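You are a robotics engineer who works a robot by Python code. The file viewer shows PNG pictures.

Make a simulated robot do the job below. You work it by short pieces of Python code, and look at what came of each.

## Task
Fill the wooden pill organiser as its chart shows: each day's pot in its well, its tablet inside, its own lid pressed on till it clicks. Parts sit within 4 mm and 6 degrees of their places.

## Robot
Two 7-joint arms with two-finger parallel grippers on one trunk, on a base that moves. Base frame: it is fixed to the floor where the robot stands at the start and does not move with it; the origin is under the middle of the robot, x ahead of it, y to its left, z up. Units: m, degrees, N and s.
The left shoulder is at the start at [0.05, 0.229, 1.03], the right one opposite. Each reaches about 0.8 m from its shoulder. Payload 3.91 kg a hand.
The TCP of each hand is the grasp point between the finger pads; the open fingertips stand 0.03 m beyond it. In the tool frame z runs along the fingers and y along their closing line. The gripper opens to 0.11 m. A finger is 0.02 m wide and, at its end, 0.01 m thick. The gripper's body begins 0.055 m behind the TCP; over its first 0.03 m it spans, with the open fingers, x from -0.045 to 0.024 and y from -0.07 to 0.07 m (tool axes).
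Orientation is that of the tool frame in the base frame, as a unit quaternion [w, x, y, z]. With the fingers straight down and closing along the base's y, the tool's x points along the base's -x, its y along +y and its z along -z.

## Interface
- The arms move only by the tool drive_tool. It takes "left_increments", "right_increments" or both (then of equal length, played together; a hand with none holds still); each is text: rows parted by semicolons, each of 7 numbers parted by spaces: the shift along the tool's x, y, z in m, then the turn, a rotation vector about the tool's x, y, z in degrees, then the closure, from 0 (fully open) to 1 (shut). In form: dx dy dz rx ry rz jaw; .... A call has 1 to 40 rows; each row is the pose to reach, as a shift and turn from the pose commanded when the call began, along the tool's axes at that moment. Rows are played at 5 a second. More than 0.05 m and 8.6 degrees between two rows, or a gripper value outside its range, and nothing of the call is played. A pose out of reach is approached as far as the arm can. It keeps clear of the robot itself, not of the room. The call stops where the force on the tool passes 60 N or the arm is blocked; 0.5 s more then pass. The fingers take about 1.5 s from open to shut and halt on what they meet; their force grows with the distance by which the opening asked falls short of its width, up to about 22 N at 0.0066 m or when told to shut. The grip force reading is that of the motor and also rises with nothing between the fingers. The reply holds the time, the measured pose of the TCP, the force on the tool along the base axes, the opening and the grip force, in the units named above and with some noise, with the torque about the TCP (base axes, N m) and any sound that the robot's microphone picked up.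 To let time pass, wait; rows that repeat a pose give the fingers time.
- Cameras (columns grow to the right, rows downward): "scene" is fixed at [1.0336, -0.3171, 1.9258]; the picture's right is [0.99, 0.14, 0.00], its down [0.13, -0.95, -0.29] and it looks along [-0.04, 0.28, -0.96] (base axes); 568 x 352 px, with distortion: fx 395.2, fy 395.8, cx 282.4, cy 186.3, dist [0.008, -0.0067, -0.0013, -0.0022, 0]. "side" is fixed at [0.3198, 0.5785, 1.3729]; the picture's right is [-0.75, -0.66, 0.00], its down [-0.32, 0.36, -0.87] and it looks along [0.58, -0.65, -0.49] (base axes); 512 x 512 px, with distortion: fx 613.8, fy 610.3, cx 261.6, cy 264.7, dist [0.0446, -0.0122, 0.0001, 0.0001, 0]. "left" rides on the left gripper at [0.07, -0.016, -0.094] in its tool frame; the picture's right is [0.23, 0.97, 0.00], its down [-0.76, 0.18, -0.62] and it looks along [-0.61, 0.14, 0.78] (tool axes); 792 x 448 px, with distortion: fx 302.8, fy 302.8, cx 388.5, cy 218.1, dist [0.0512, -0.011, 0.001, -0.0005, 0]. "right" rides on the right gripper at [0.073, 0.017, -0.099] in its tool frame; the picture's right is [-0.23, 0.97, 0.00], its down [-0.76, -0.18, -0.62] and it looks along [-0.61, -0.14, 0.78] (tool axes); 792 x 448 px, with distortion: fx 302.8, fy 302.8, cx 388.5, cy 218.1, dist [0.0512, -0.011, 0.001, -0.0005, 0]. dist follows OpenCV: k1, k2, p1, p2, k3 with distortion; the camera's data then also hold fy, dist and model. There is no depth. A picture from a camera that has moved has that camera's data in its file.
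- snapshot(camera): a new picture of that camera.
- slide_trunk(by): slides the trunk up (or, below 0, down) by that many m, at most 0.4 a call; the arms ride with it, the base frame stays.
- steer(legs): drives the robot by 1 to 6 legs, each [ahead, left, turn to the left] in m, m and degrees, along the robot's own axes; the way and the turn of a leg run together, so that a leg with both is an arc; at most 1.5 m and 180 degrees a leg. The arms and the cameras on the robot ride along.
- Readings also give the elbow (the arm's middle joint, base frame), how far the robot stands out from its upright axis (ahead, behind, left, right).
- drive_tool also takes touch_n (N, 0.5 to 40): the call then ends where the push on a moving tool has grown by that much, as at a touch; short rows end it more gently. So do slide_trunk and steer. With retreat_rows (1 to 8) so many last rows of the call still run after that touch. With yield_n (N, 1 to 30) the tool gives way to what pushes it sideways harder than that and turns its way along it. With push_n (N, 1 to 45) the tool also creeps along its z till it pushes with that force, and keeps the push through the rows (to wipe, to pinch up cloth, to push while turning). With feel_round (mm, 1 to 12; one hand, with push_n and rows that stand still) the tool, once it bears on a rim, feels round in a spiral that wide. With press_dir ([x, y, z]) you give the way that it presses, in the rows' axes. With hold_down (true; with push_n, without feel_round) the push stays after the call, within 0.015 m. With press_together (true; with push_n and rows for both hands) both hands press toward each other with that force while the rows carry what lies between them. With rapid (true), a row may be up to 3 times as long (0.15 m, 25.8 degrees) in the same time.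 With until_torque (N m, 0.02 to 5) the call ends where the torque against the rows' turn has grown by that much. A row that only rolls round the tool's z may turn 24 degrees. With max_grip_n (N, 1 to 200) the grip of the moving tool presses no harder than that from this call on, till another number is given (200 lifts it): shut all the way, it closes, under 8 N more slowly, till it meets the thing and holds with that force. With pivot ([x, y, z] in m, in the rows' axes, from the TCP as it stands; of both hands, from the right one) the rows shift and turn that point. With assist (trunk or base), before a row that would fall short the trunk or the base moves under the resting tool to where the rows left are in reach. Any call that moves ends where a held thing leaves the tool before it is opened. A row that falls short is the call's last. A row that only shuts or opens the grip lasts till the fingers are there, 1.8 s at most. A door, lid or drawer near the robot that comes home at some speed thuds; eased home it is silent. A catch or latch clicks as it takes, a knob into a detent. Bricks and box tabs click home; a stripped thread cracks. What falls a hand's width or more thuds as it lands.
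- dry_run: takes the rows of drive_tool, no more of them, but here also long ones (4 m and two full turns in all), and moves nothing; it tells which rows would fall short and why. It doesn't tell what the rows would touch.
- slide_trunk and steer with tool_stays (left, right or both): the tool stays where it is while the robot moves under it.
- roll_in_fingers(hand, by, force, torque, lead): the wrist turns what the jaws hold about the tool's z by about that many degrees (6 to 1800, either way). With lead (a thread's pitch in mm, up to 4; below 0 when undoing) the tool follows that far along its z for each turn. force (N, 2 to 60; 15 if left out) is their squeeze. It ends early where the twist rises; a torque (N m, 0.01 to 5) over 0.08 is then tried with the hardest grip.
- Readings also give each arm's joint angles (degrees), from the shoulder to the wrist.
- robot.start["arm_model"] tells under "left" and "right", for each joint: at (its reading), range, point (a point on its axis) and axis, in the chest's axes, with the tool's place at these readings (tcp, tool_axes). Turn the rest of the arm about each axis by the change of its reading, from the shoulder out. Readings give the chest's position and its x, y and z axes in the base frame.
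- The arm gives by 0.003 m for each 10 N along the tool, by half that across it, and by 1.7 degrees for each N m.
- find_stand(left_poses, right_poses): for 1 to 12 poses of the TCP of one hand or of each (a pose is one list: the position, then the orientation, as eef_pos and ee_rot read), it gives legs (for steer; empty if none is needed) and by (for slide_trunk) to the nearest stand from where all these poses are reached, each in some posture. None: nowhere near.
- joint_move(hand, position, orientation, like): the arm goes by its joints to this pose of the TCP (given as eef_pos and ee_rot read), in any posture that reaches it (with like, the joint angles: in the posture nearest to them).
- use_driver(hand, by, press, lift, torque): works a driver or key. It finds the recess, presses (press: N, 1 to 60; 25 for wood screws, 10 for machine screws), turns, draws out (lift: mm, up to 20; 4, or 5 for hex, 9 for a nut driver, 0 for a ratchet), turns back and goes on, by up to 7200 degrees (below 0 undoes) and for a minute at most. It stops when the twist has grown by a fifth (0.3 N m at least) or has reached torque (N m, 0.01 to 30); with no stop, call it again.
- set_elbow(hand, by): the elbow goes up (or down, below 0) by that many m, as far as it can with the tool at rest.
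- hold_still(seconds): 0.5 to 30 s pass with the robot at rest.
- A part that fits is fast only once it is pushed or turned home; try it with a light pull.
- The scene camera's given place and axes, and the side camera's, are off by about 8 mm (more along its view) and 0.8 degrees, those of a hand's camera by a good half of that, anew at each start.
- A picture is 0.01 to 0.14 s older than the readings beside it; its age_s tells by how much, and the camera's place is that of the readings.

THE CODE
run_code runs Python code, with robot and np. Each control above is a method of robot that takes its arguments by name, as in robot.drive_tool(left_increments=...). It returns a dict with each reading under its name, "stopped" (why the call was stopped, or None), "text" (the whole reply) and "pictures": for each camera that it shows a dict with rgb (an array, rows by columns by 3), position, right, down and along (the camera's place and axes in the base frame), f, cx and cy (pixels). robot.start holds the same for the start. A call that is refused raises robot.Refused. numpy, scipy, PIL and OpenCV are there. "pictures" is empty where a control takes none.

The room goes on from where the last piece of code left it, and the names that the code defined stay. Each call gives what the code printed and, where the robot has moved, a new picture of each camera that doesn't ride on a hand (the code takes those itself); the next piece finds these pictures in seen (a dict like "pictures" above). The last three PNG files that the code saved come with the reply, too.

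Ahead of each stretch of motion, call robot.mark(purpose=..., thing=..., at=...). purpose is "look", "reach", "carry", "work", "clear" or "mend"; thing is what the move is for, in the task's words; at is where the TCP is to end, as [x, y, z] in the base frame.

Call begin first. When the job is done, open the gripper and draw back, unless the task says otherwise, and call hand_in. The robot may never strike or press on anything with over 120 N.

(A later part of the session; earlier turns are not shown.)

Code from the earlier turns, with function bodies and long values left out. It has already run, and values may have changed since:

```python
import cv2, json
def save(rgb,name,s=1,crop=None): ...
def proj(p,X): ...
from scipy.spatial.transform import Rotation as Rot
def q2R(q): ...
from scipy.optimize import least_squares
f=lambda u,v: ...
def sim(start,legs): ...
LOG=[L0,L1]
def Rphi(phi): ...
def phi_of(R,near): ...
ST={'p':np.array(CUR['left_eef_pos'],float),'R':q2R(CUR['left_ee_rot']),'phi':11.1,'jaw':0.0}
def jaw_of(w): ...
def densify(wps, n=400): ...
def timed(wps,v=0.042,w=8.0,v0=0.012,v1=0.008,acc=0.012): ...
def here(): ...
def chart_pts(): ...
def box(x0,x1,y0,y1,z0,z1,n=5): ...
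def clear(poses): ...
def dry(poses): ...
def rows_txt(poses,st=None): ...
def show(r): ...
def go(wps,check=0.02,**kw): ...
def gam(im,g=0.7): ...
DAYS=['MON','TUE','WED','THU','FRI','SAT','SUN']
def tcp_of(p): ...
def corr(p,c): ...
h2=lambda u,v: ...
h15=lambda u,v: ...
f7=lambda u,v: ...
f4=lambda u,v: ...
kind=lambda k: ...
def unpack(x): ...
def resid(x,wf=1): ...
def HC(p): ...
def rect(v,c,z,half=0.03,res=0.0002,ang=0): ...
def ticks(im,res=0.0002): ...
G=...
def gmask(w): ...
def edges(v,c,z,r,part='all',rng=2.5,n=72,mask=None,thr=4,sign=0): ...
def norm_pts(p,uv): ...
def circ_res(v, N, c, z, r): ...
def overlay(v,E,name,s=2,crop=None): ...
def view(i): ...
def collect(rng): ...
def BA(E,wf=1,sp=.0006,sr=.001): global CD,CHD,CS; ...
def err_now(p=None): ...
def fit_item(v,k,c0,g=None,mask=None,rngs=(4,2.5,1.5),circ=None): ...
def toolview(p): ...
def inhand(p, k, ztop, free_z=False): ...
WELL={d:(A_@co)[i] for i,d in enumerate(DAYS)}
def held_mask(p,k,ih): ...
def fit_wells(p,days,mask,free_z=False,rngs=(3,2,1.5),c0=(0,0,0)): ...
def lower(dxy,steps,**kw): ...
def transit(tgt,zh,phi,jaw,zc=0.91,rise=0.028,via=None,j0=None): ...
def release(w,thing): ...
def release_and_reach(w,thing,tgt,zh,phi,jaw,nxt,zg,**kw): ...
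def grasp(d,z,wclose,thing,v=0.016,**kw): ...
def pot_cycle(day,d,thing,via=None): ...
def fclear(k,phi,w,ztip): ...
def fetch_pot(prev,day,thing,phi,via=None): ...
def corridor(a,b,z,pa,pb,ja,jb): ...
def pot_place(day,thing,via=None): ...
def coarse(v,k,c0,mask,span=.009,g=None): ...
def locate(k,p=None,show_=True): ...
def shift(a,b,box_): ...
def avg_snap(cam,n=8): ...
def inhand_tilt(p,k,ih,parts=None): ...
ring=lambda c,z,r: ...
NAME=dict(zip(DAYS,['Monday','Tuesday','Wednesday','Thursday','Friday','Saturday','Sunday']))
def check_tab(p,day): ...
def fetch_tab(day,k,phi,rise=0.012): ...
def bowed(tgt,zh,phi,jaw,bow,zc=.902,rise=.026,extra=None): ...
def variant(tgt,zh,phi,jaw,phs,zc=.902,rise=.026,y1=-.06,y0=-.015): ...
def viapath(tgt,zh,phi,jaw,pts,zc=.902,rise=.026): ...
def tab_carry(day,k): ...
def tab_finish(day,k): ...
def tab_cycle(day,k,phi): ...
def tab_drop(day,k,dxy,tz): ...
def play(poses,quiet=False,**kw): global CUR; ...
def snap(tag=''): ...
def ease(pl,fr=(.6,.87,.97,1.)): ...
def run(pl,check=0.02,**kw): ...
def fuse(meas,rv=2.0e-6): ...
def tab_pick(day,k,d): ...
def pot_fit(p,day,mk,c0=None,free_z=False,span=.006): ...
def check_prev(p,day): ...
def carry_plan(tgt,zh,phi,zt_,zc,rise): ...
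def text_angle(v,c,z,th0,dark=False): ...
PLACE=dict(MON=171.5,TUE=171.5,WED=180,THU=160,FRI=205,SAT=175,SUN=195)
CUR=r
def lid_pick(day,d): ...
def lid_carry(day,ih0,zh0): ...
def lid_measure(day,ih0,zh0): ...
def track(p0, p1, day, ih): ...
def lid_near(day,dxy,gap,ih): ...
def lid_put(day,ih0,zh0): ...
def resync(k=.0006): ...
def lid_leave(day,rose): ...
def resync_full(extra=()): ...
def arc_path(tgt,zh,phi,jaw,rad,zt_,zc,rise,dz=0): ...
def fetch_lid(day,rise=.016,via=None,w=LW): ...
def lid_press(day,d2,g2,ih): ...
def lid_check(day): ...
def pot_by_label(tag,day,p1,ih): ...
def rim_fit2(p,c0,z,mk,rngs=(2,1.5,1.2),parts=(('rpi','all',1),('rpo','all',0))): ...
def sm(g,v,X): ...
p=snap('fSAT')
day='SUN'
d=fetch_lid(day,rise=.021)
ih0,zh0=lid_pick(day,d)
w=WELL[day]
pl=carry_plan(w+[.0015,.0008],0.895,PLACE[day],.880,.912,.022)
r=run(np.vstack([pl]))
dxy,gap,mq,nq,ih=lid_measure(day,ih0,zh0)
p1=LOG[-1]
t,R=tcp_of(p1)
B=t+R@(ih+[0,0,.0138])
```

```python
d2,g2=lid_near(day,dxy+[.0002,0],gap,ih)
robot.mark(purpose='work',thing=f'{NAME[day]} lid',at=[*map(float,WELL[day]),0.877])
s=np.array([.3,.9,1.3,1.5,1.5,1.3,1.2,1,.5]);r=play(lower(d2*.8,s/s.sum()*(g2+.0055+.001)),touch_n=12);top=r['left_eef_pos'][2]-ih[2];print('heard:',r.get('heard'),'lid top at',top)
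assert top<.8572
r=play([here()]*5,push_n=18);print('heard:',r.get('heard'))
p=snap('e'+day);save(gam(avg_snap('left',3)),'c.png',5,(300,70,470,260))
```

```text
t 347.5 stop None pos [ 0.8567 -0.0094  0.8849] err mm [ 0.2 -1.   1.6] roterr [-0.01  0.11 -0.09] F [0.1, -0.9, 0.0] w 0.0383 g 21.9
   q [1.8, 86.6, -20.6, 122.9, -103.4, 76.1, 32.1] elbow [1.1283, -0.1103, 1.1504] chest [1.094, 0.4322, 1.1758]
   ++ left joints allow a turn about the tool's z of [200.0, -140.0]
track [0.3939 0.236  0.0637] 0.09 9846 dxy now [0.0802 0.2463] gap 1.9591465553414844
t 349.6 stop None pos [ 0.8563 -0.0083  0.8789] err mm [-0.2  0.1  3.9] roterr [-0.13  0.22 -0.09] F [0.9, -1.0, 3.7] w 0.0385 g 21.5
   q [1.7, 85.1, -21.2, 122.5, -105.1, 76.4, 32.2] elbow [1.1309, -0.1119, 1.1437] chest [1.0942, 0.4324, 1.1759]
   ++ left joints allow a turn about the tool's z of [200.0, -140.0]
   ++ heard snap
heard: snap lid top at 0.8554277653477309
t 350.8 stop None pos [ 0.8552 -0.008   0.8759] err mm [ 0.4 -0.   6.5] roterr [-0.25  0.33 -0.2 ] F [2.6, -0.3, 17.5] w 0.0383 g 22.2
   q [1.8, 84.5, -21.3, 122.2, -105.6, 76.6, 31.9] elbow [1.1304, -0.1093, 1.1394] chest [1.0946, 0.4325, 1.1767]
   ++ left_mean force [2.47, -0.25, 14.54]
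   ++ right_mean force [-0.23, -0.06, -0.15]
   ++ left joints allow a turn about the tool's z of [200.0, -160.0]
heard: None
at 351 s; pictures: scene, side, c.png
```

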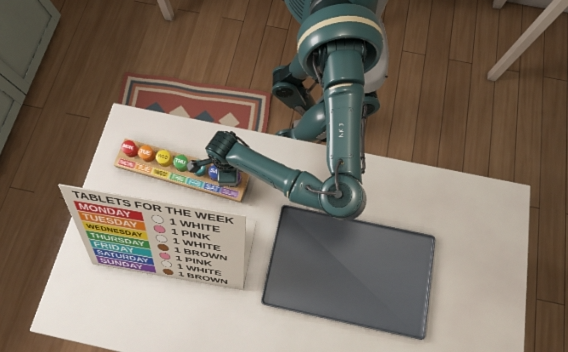

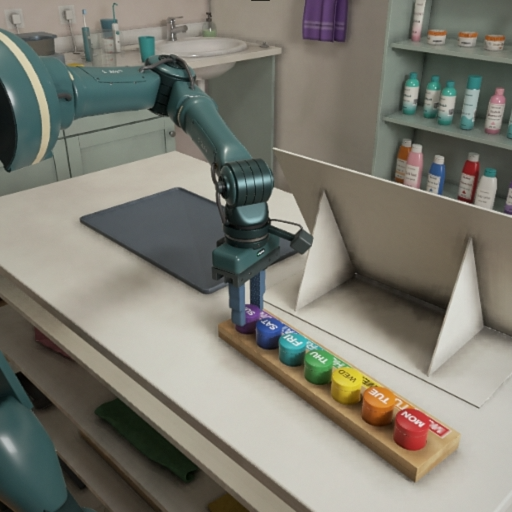

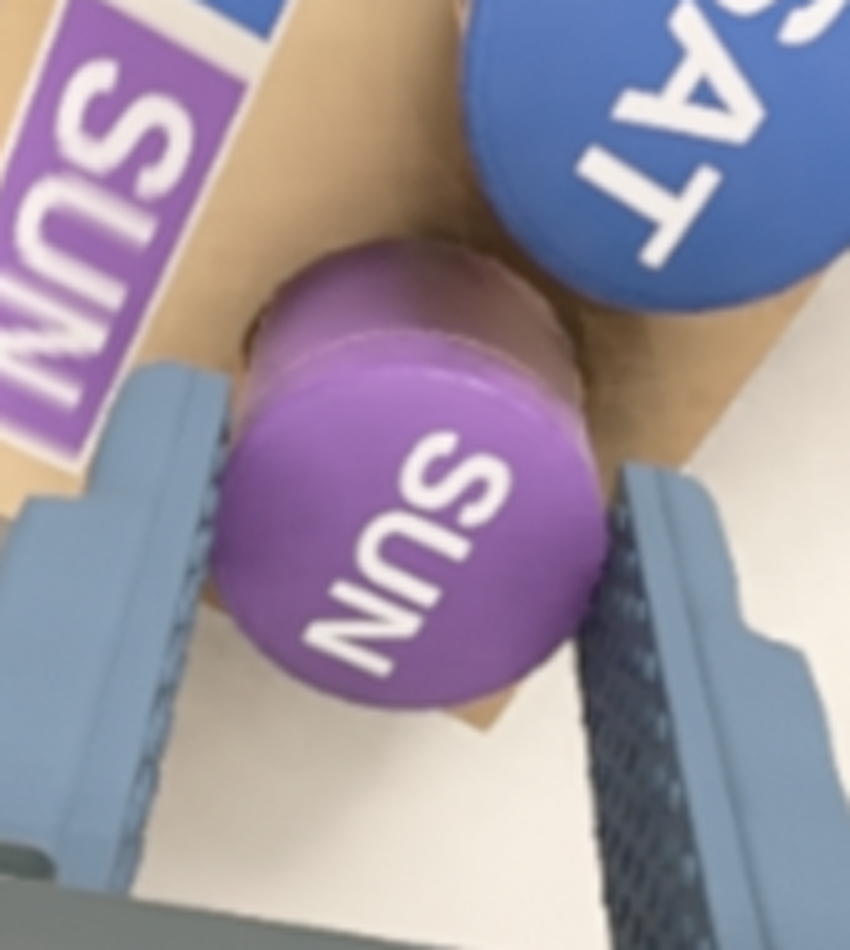

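```python
rose=lid_check('SUN'); print(CUR.get('heard'))
```

```text
t 352.1 stop None pos [ 0.857  -0.0075  0.8812] err mm [ 2.2  0.5 -1.2] roterr [-0.02  0.23 -0.09] F [0.0, 0.5, -0.8] w 0.0384 g 22.3
   q [1.8, 85.7, -20.9, 122.8, -104.3, 76.3, 32.3] elbow [1.1315, -0.1075, 1.1441] chest [1.0951, 0.4311, 1.1761]
   ++ left joints allow a turn about the tool's z of [200.0, -140.0]
rose mm 5.153591893898746
None
at 352 s; pictures: scene, side, c.png
```

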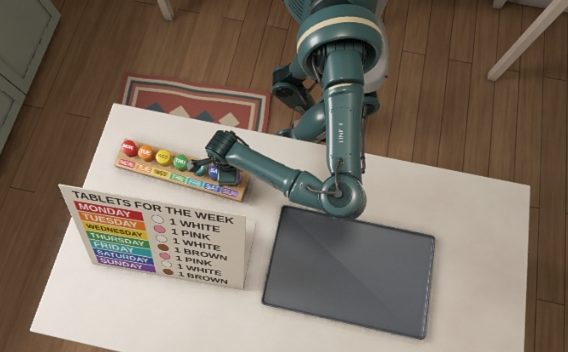

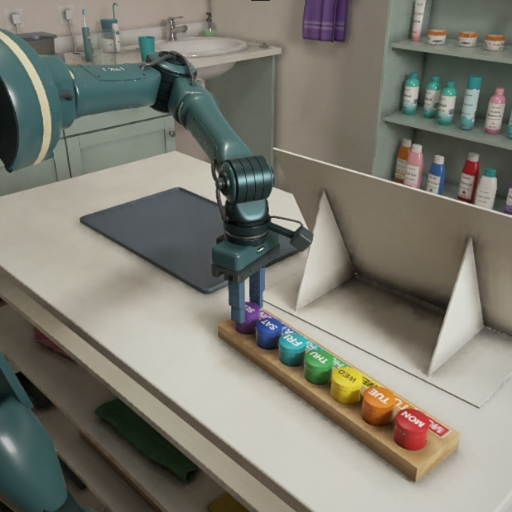

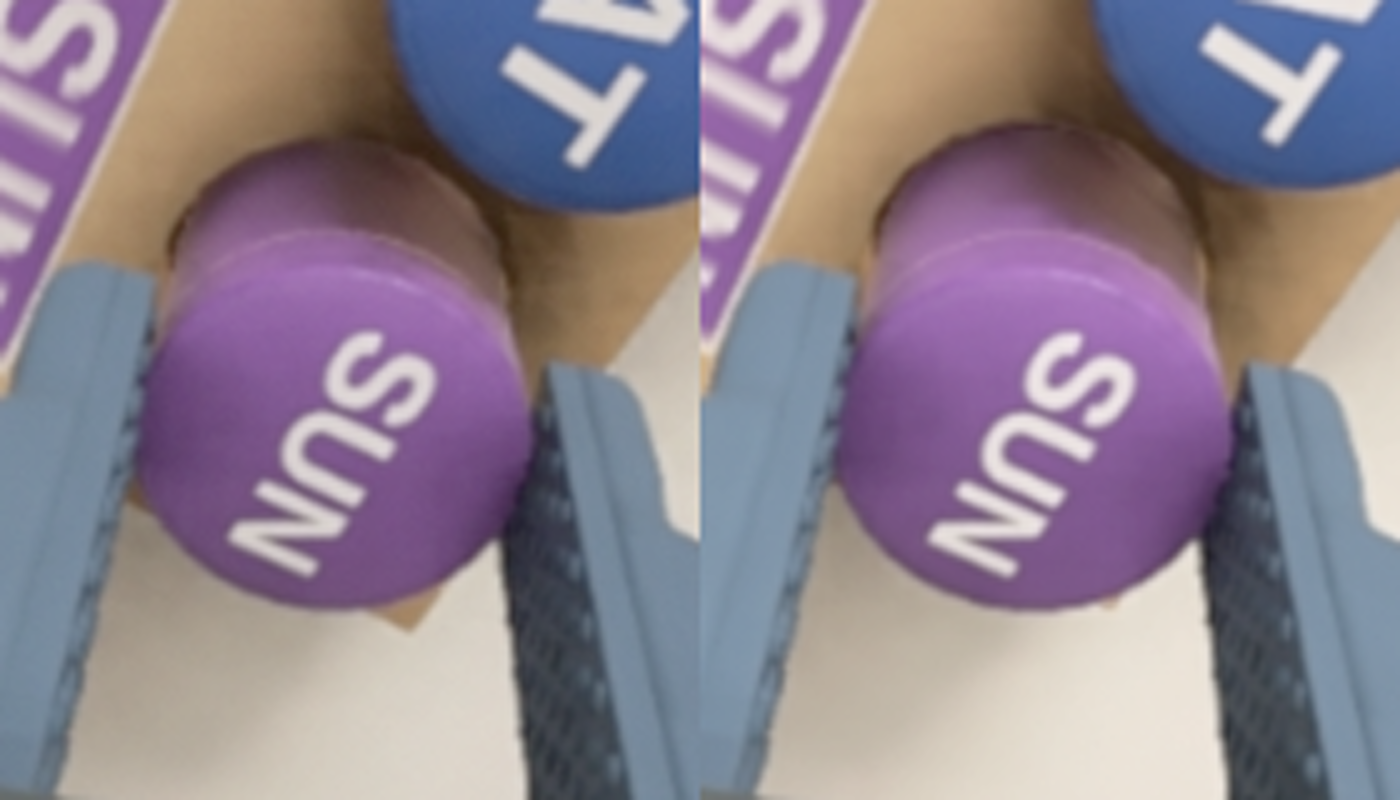

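```python
lid_leave('SUN',.0047); print(CUR.get('heard'))
h=here()
wps=[[h[0],h[1],h[2]+.028,h[3],h[4]],[h[0]-.01,h[1]+.035,0.94,172,.3],[0.80,0.09,0.96,135,.05],[0.76,0.14,0.965,100,0]]
pl=timed([h]+wps); print(len(pl),clear(pl),dry(pl)[:300]); print(np.round(pl,3))
```

```text
t 353.0 stop None pos [ 0.8568 -0.0079  0.8769] err mm [ 0.4 -0.2  1.2] roterr [-0.02  0.23 -0.09] F [-0.8, 0.8, 0.8] w 0.0384 g 22.0
   q [1.6, 85.1, -21.3, 122.5, -105.2, 76.1, 32.2] elbow [1.1301, -0.1091, 1.1419] chest [1.0951, 0.4311, 1.1761]
   ++ left joints allow a turn about the tool's z of [200.0, -140.0]
None
14 0.08387435898310394 every row is in reach
[[  0.857  -0.008   0.893 188.      0.509]
 [  0.855  -0.001   0.918 185.092   0.466]
 [  0.851   0.016   0.933 177.532   0.363]
 [  0.845   0.032   0.942 169.652   0.277]
 [  0.836   0.046   0.949 161.771   0.207]
 [  0.825   0.06    0.953 153.89    0.145]
 [  0.814   0.073   0.957 146.009   0.095]
 [  0.804   0.085   0.959 138.129   0.059]
 [  0.794   0.097   0.961 130.248   0.039]
 [  0.785   0.109   0.963 122.367   0.023]
 [  0.776   0.12    0.964 114.487   0.01 ]
 [  0.768   0.13    0.965 107.452   0.003]
 [  0.763   0.137   0.965 102.62    0.   ]
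 [  0.76    0.14    0.965 100.     -0.   ]]
at 354 s; pictures: scene, side
```

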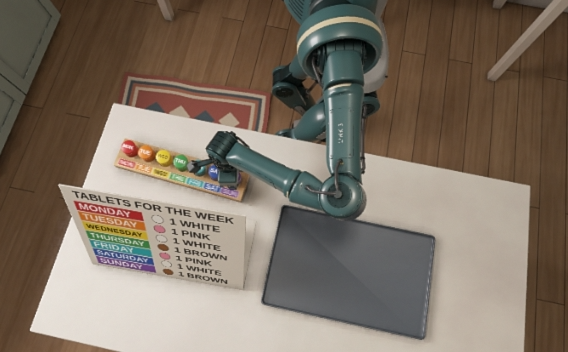

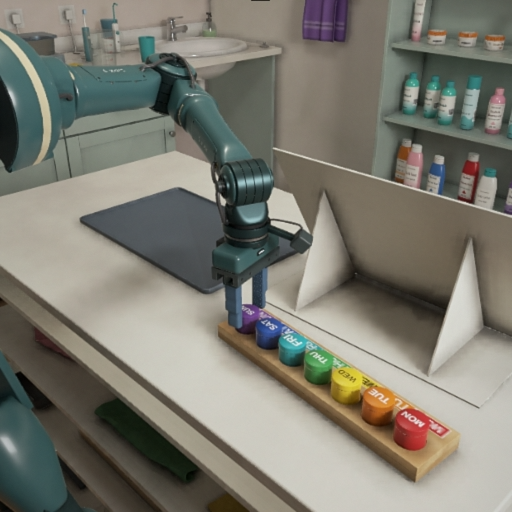

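```python
wps=[[h[0],h[1],h[2]+.03,h[3],h[4]],[h[0]-.012,h[1]+.02,0.955,168,.3],[0.80,0.05,0.995,128,.05],[0.755,0.072,1.01,95,0]]
robot.mark(purpose='clear',thing='pill organiser',at=[0.755,0.072,1.01])
r=go(wps,check=.04); print(r.get('heard'))
pf=snap('final');pf['rgb']=avg_snap('left',6);save(gam(pf['rgb']),'a.png',2.4,(60,30,720,330))
save(gam(avg_snap('side',8)),'b.png',5,(205,290,470,490))
save(gam(avg_snap('scene',8)),'c.png',5,(45,120,275,300))
```

```text
t 356.9 stop None pos [0.7538 0.0713 1.0115] err mm [-1.2 -0.7  1.5] roterr [-0.17  0.15  0.27] F [0.9, -0.3, -0.6] w 0.11 g 0.0
   q [65.9, 61.9, -56.1, 115.7, -95.3, 105.8, -46.1] elbow [0.9899, -0.0938, 1.1239] chest [1.0943, 0.432, 1.1774]
   ++ left joints allow a turn about the tool's z of [120.0, -220.0]
None
at 357 s; pictures: scene, side, a.png, b.png, c.png
```

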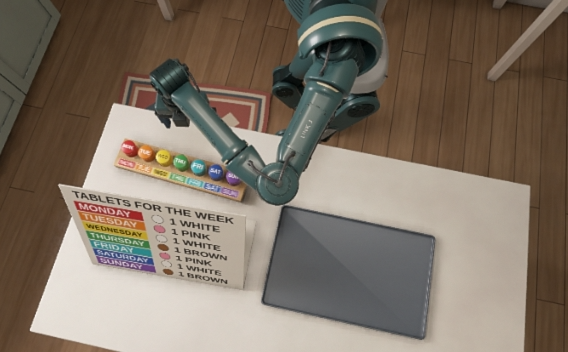

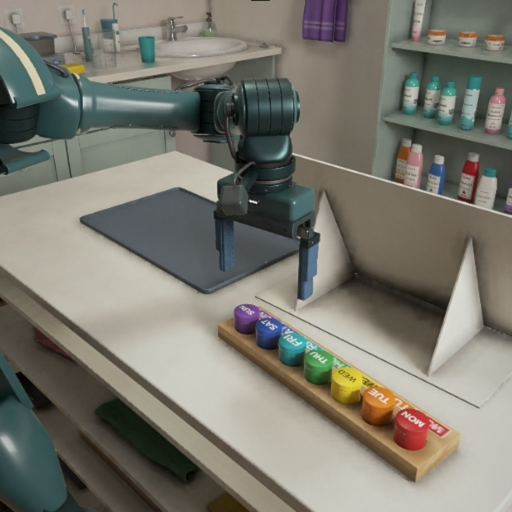

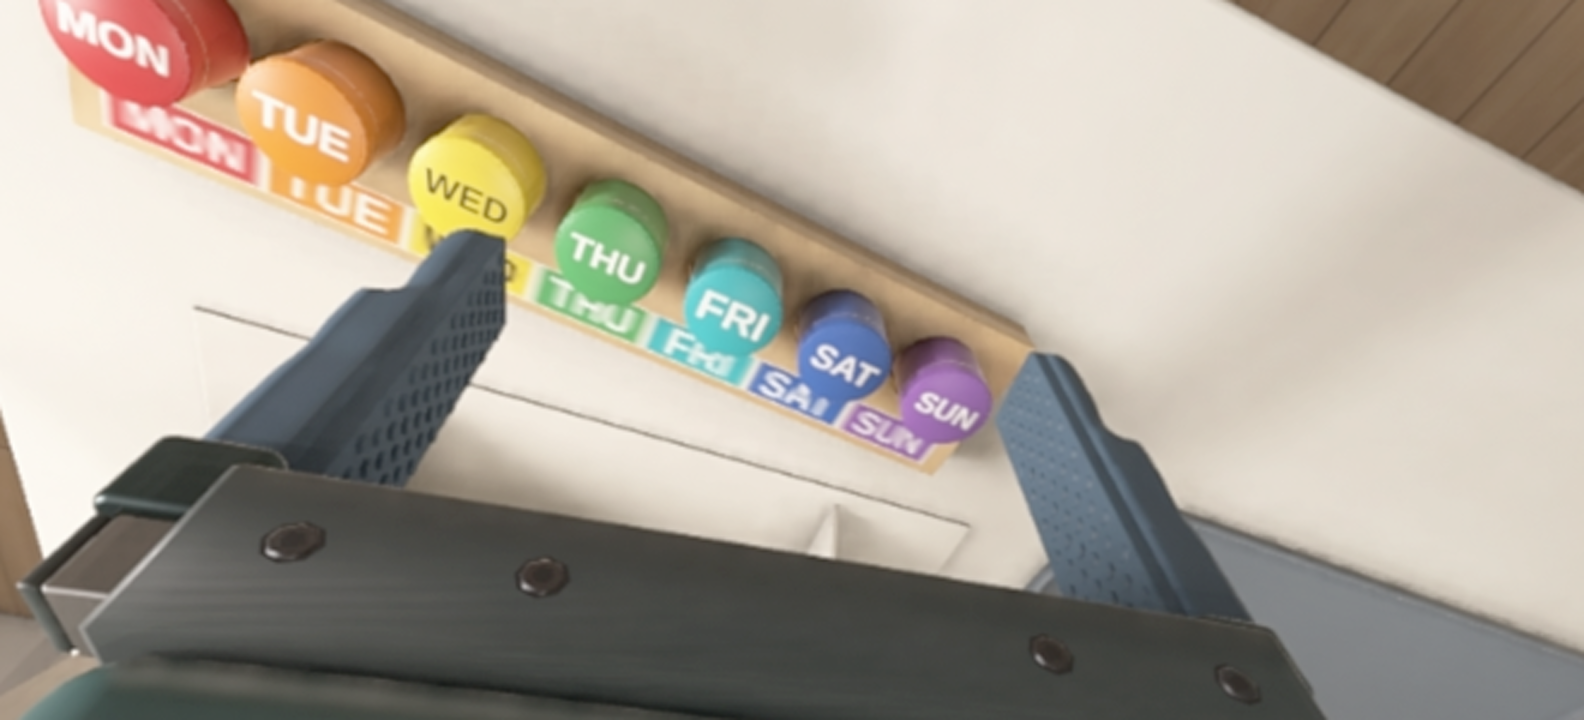

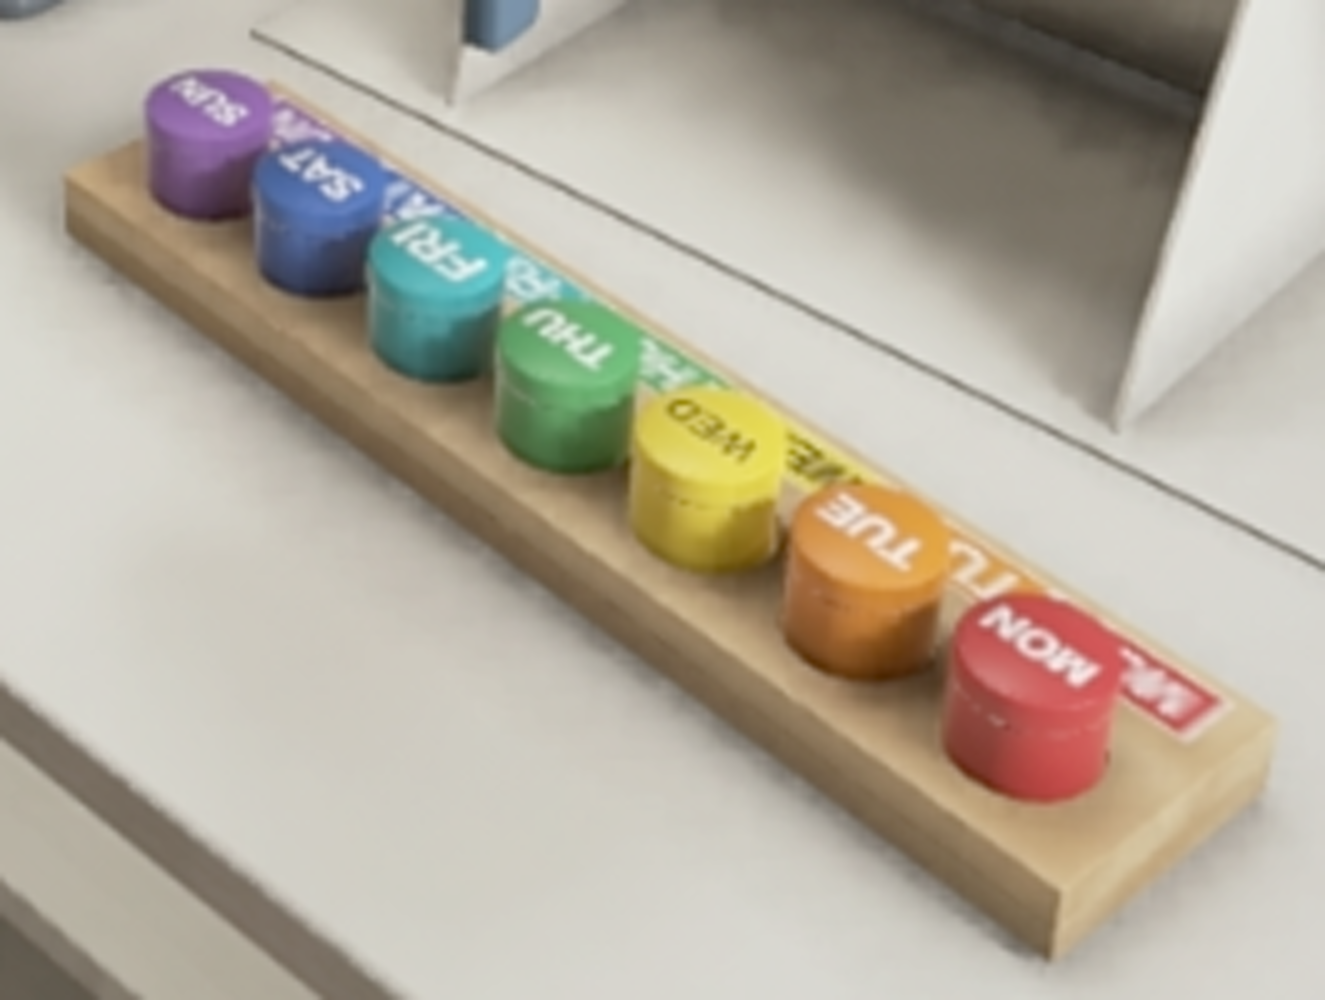

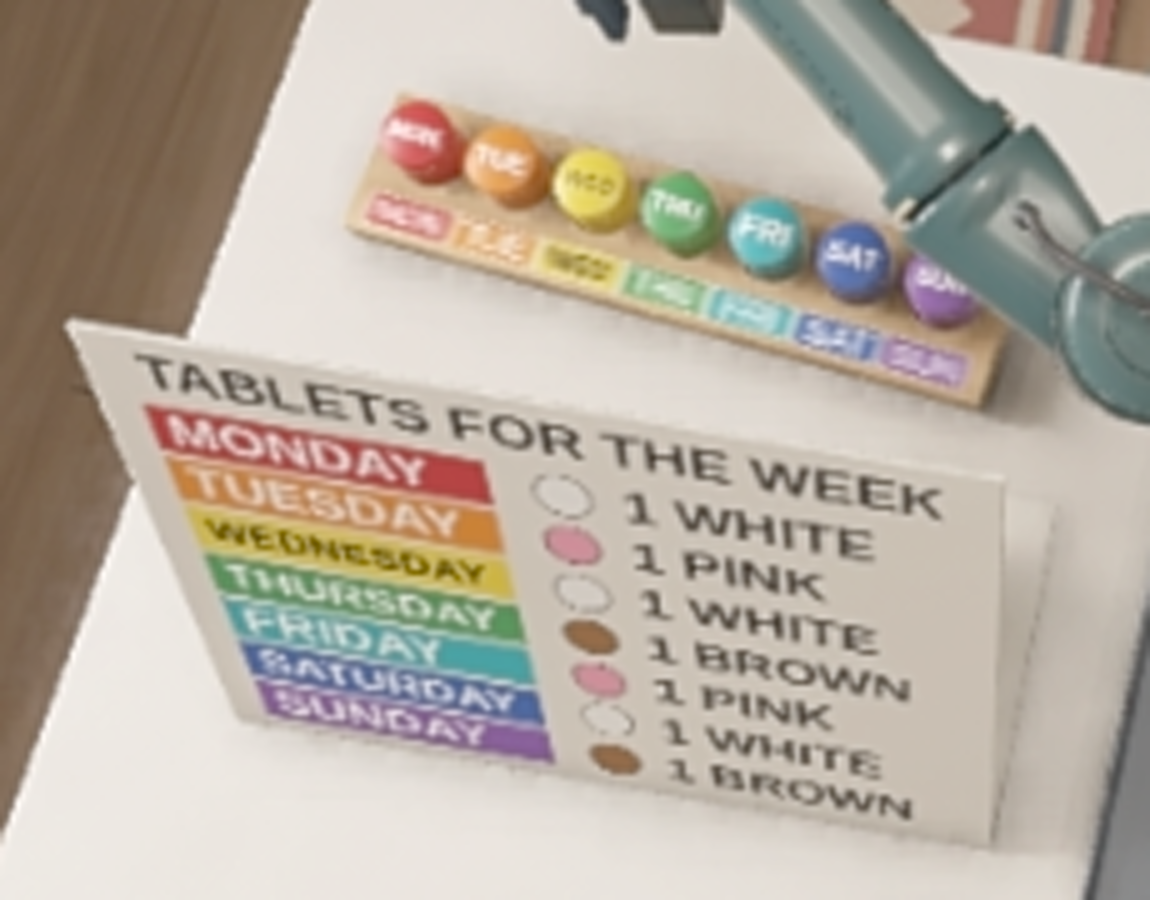

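```python
v=HC(pf);mk=gmask(pf['w']);res={};EE=[]
for dd in DAYS:
    c=WELL[dd]+[.001,.0005]
    for rng in(3,2,1.2):
        uv=edges(v,c,.8545,G['rl'],'far',rng,n=120,mask=mk);N=norm_pts(v,uv)
        r_=least_squares(lambda c:circ_res(v,N,c,.8545,G['rl']),c,loss='soft_l1',f_scale=.3,x_scale=1e-3);c=r_.x
    res[dd]=c-WELL[dd];EE.append(proj(v,ring(c,.8545,G['rl'])));print(dd,(res[dd]*1e3).round(1),len(uv),np.median(np.abs(r_.fun)).round(2))
A=np.array(list(res.values()));x=np.arange(7);print('off a straight even row, mm',((A-np.stack([np.polyval(np.polyfit(x,A[:,k],1),x) for k in(0,1)],1))*1e3).round(1).tolist())
overlay(pf,EE,'a.png',3,(50,0,520,250))
s0=robot.start['pictures']['scene']['rgb'];s1=avg_snap('scene',4)
for nm,(x0,y0,x1,y1) in dict(chart=(65,195,240,285),labels=(118,163,235,196),tray=(255,280,435,345)).items():
    a_,b_=[np.float32(s[y0:y1,x0:x1].mean(2)) for s in(s0,s1)];print(nm,np.round(cv2.phaseCorrelate(a_,b_,cv2.createHanningWindow(a_.shape[::-1],cv2.CV_32F))[0],2),'px')
save(np.vstack([np.asarray(s0),np.asarray(s1).astype(np.uint8)]),'b.png',2)
```

```text
MON [1.  0.9] 58 0.11
TUE [ 0.8 -0.6] 58 0.19
WED [1.5 0.7] 28 0.09
THU [1.5 1.3] 55 0.13
FRI [1.7 1.4] 57 0.14
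SAT [1.3 1.3] 56 0.1
SUN [1.4 1.5] 48 0.13
off a straight even row, mm [[-0.1, 0.7], [-0.4, -1.1], [0.3, -0.0], [0.2, 0.3], [0.3, 0.3], [-0.2, -0.1], [-0.2, -0.1]]
chart [-0.  0.] px
labels [ 0.55 -0.04] px
tray [-0.03  0.27] px
at 357 s; pictures: a.png, b.png
```

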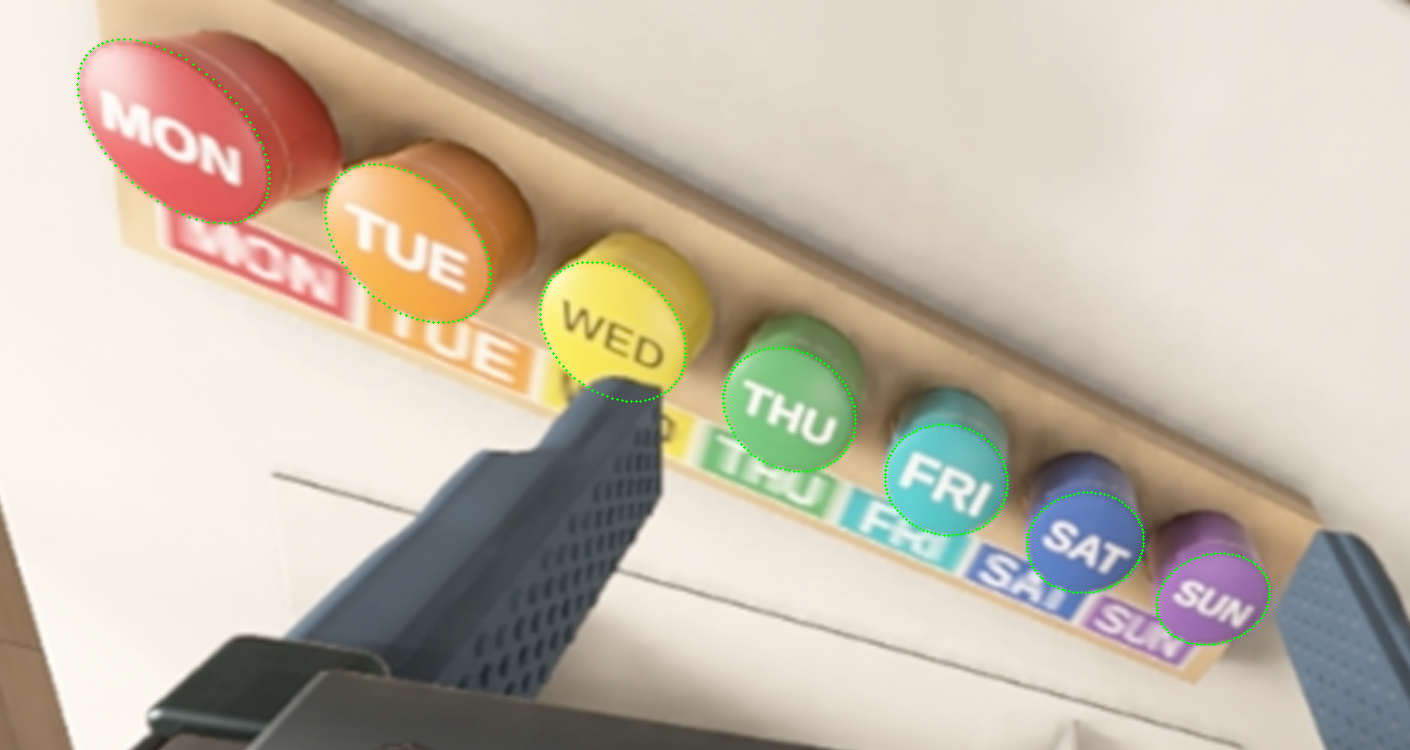

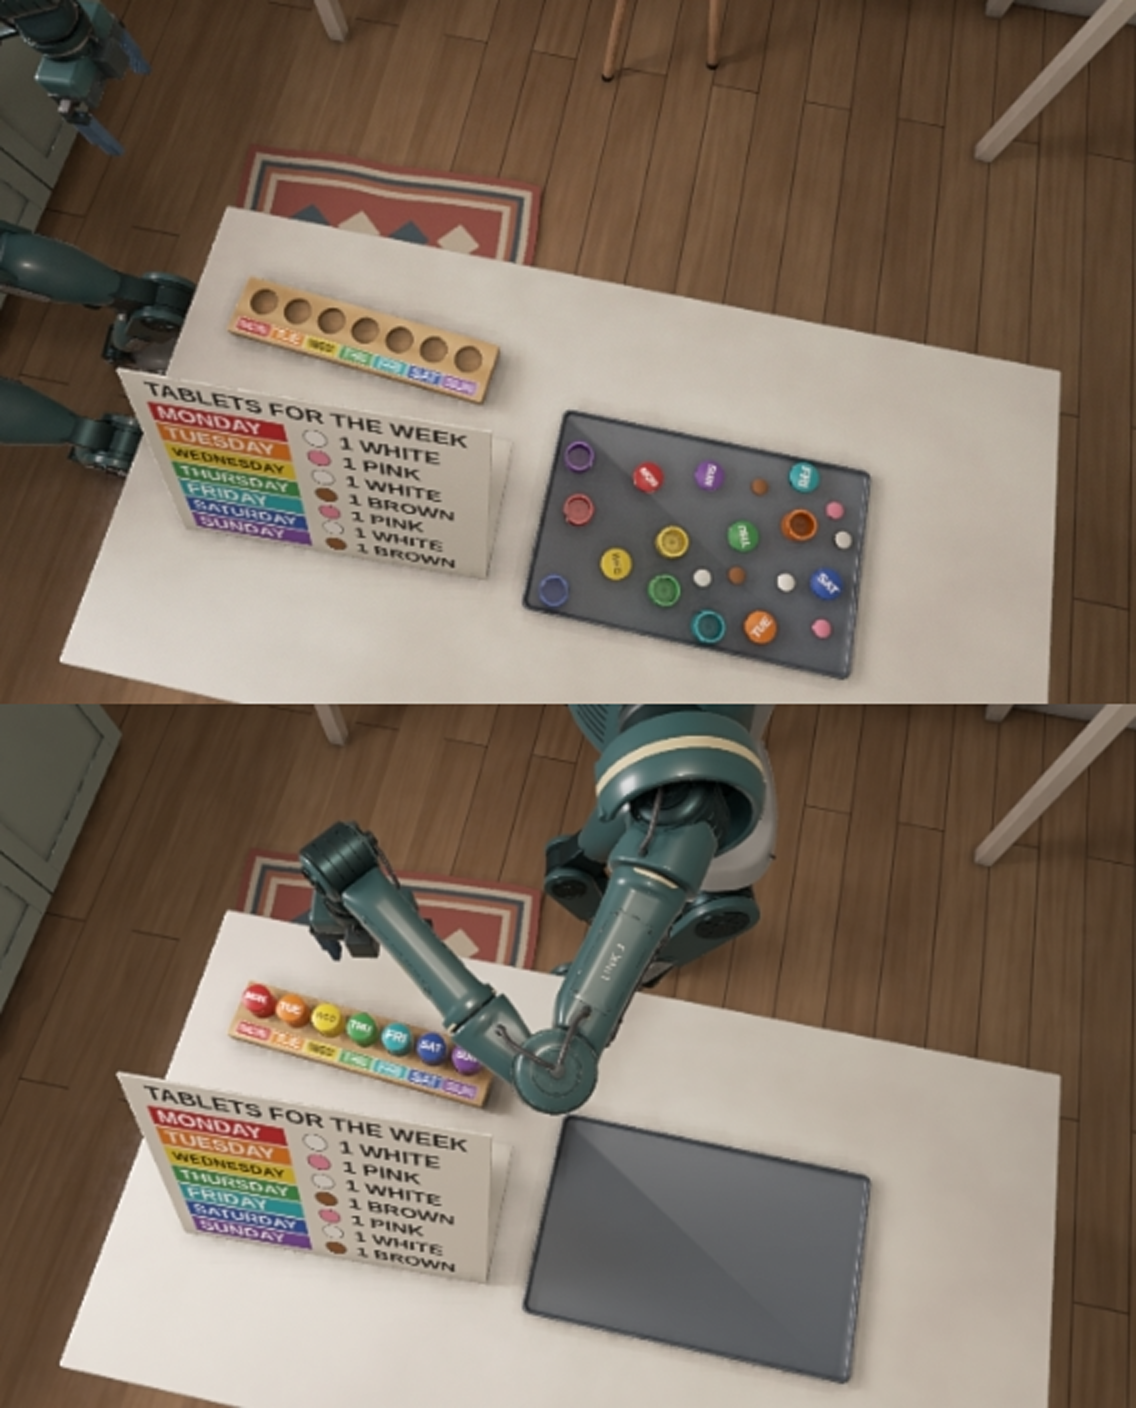

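Request:
hand_in()

```text
Handed in.
```

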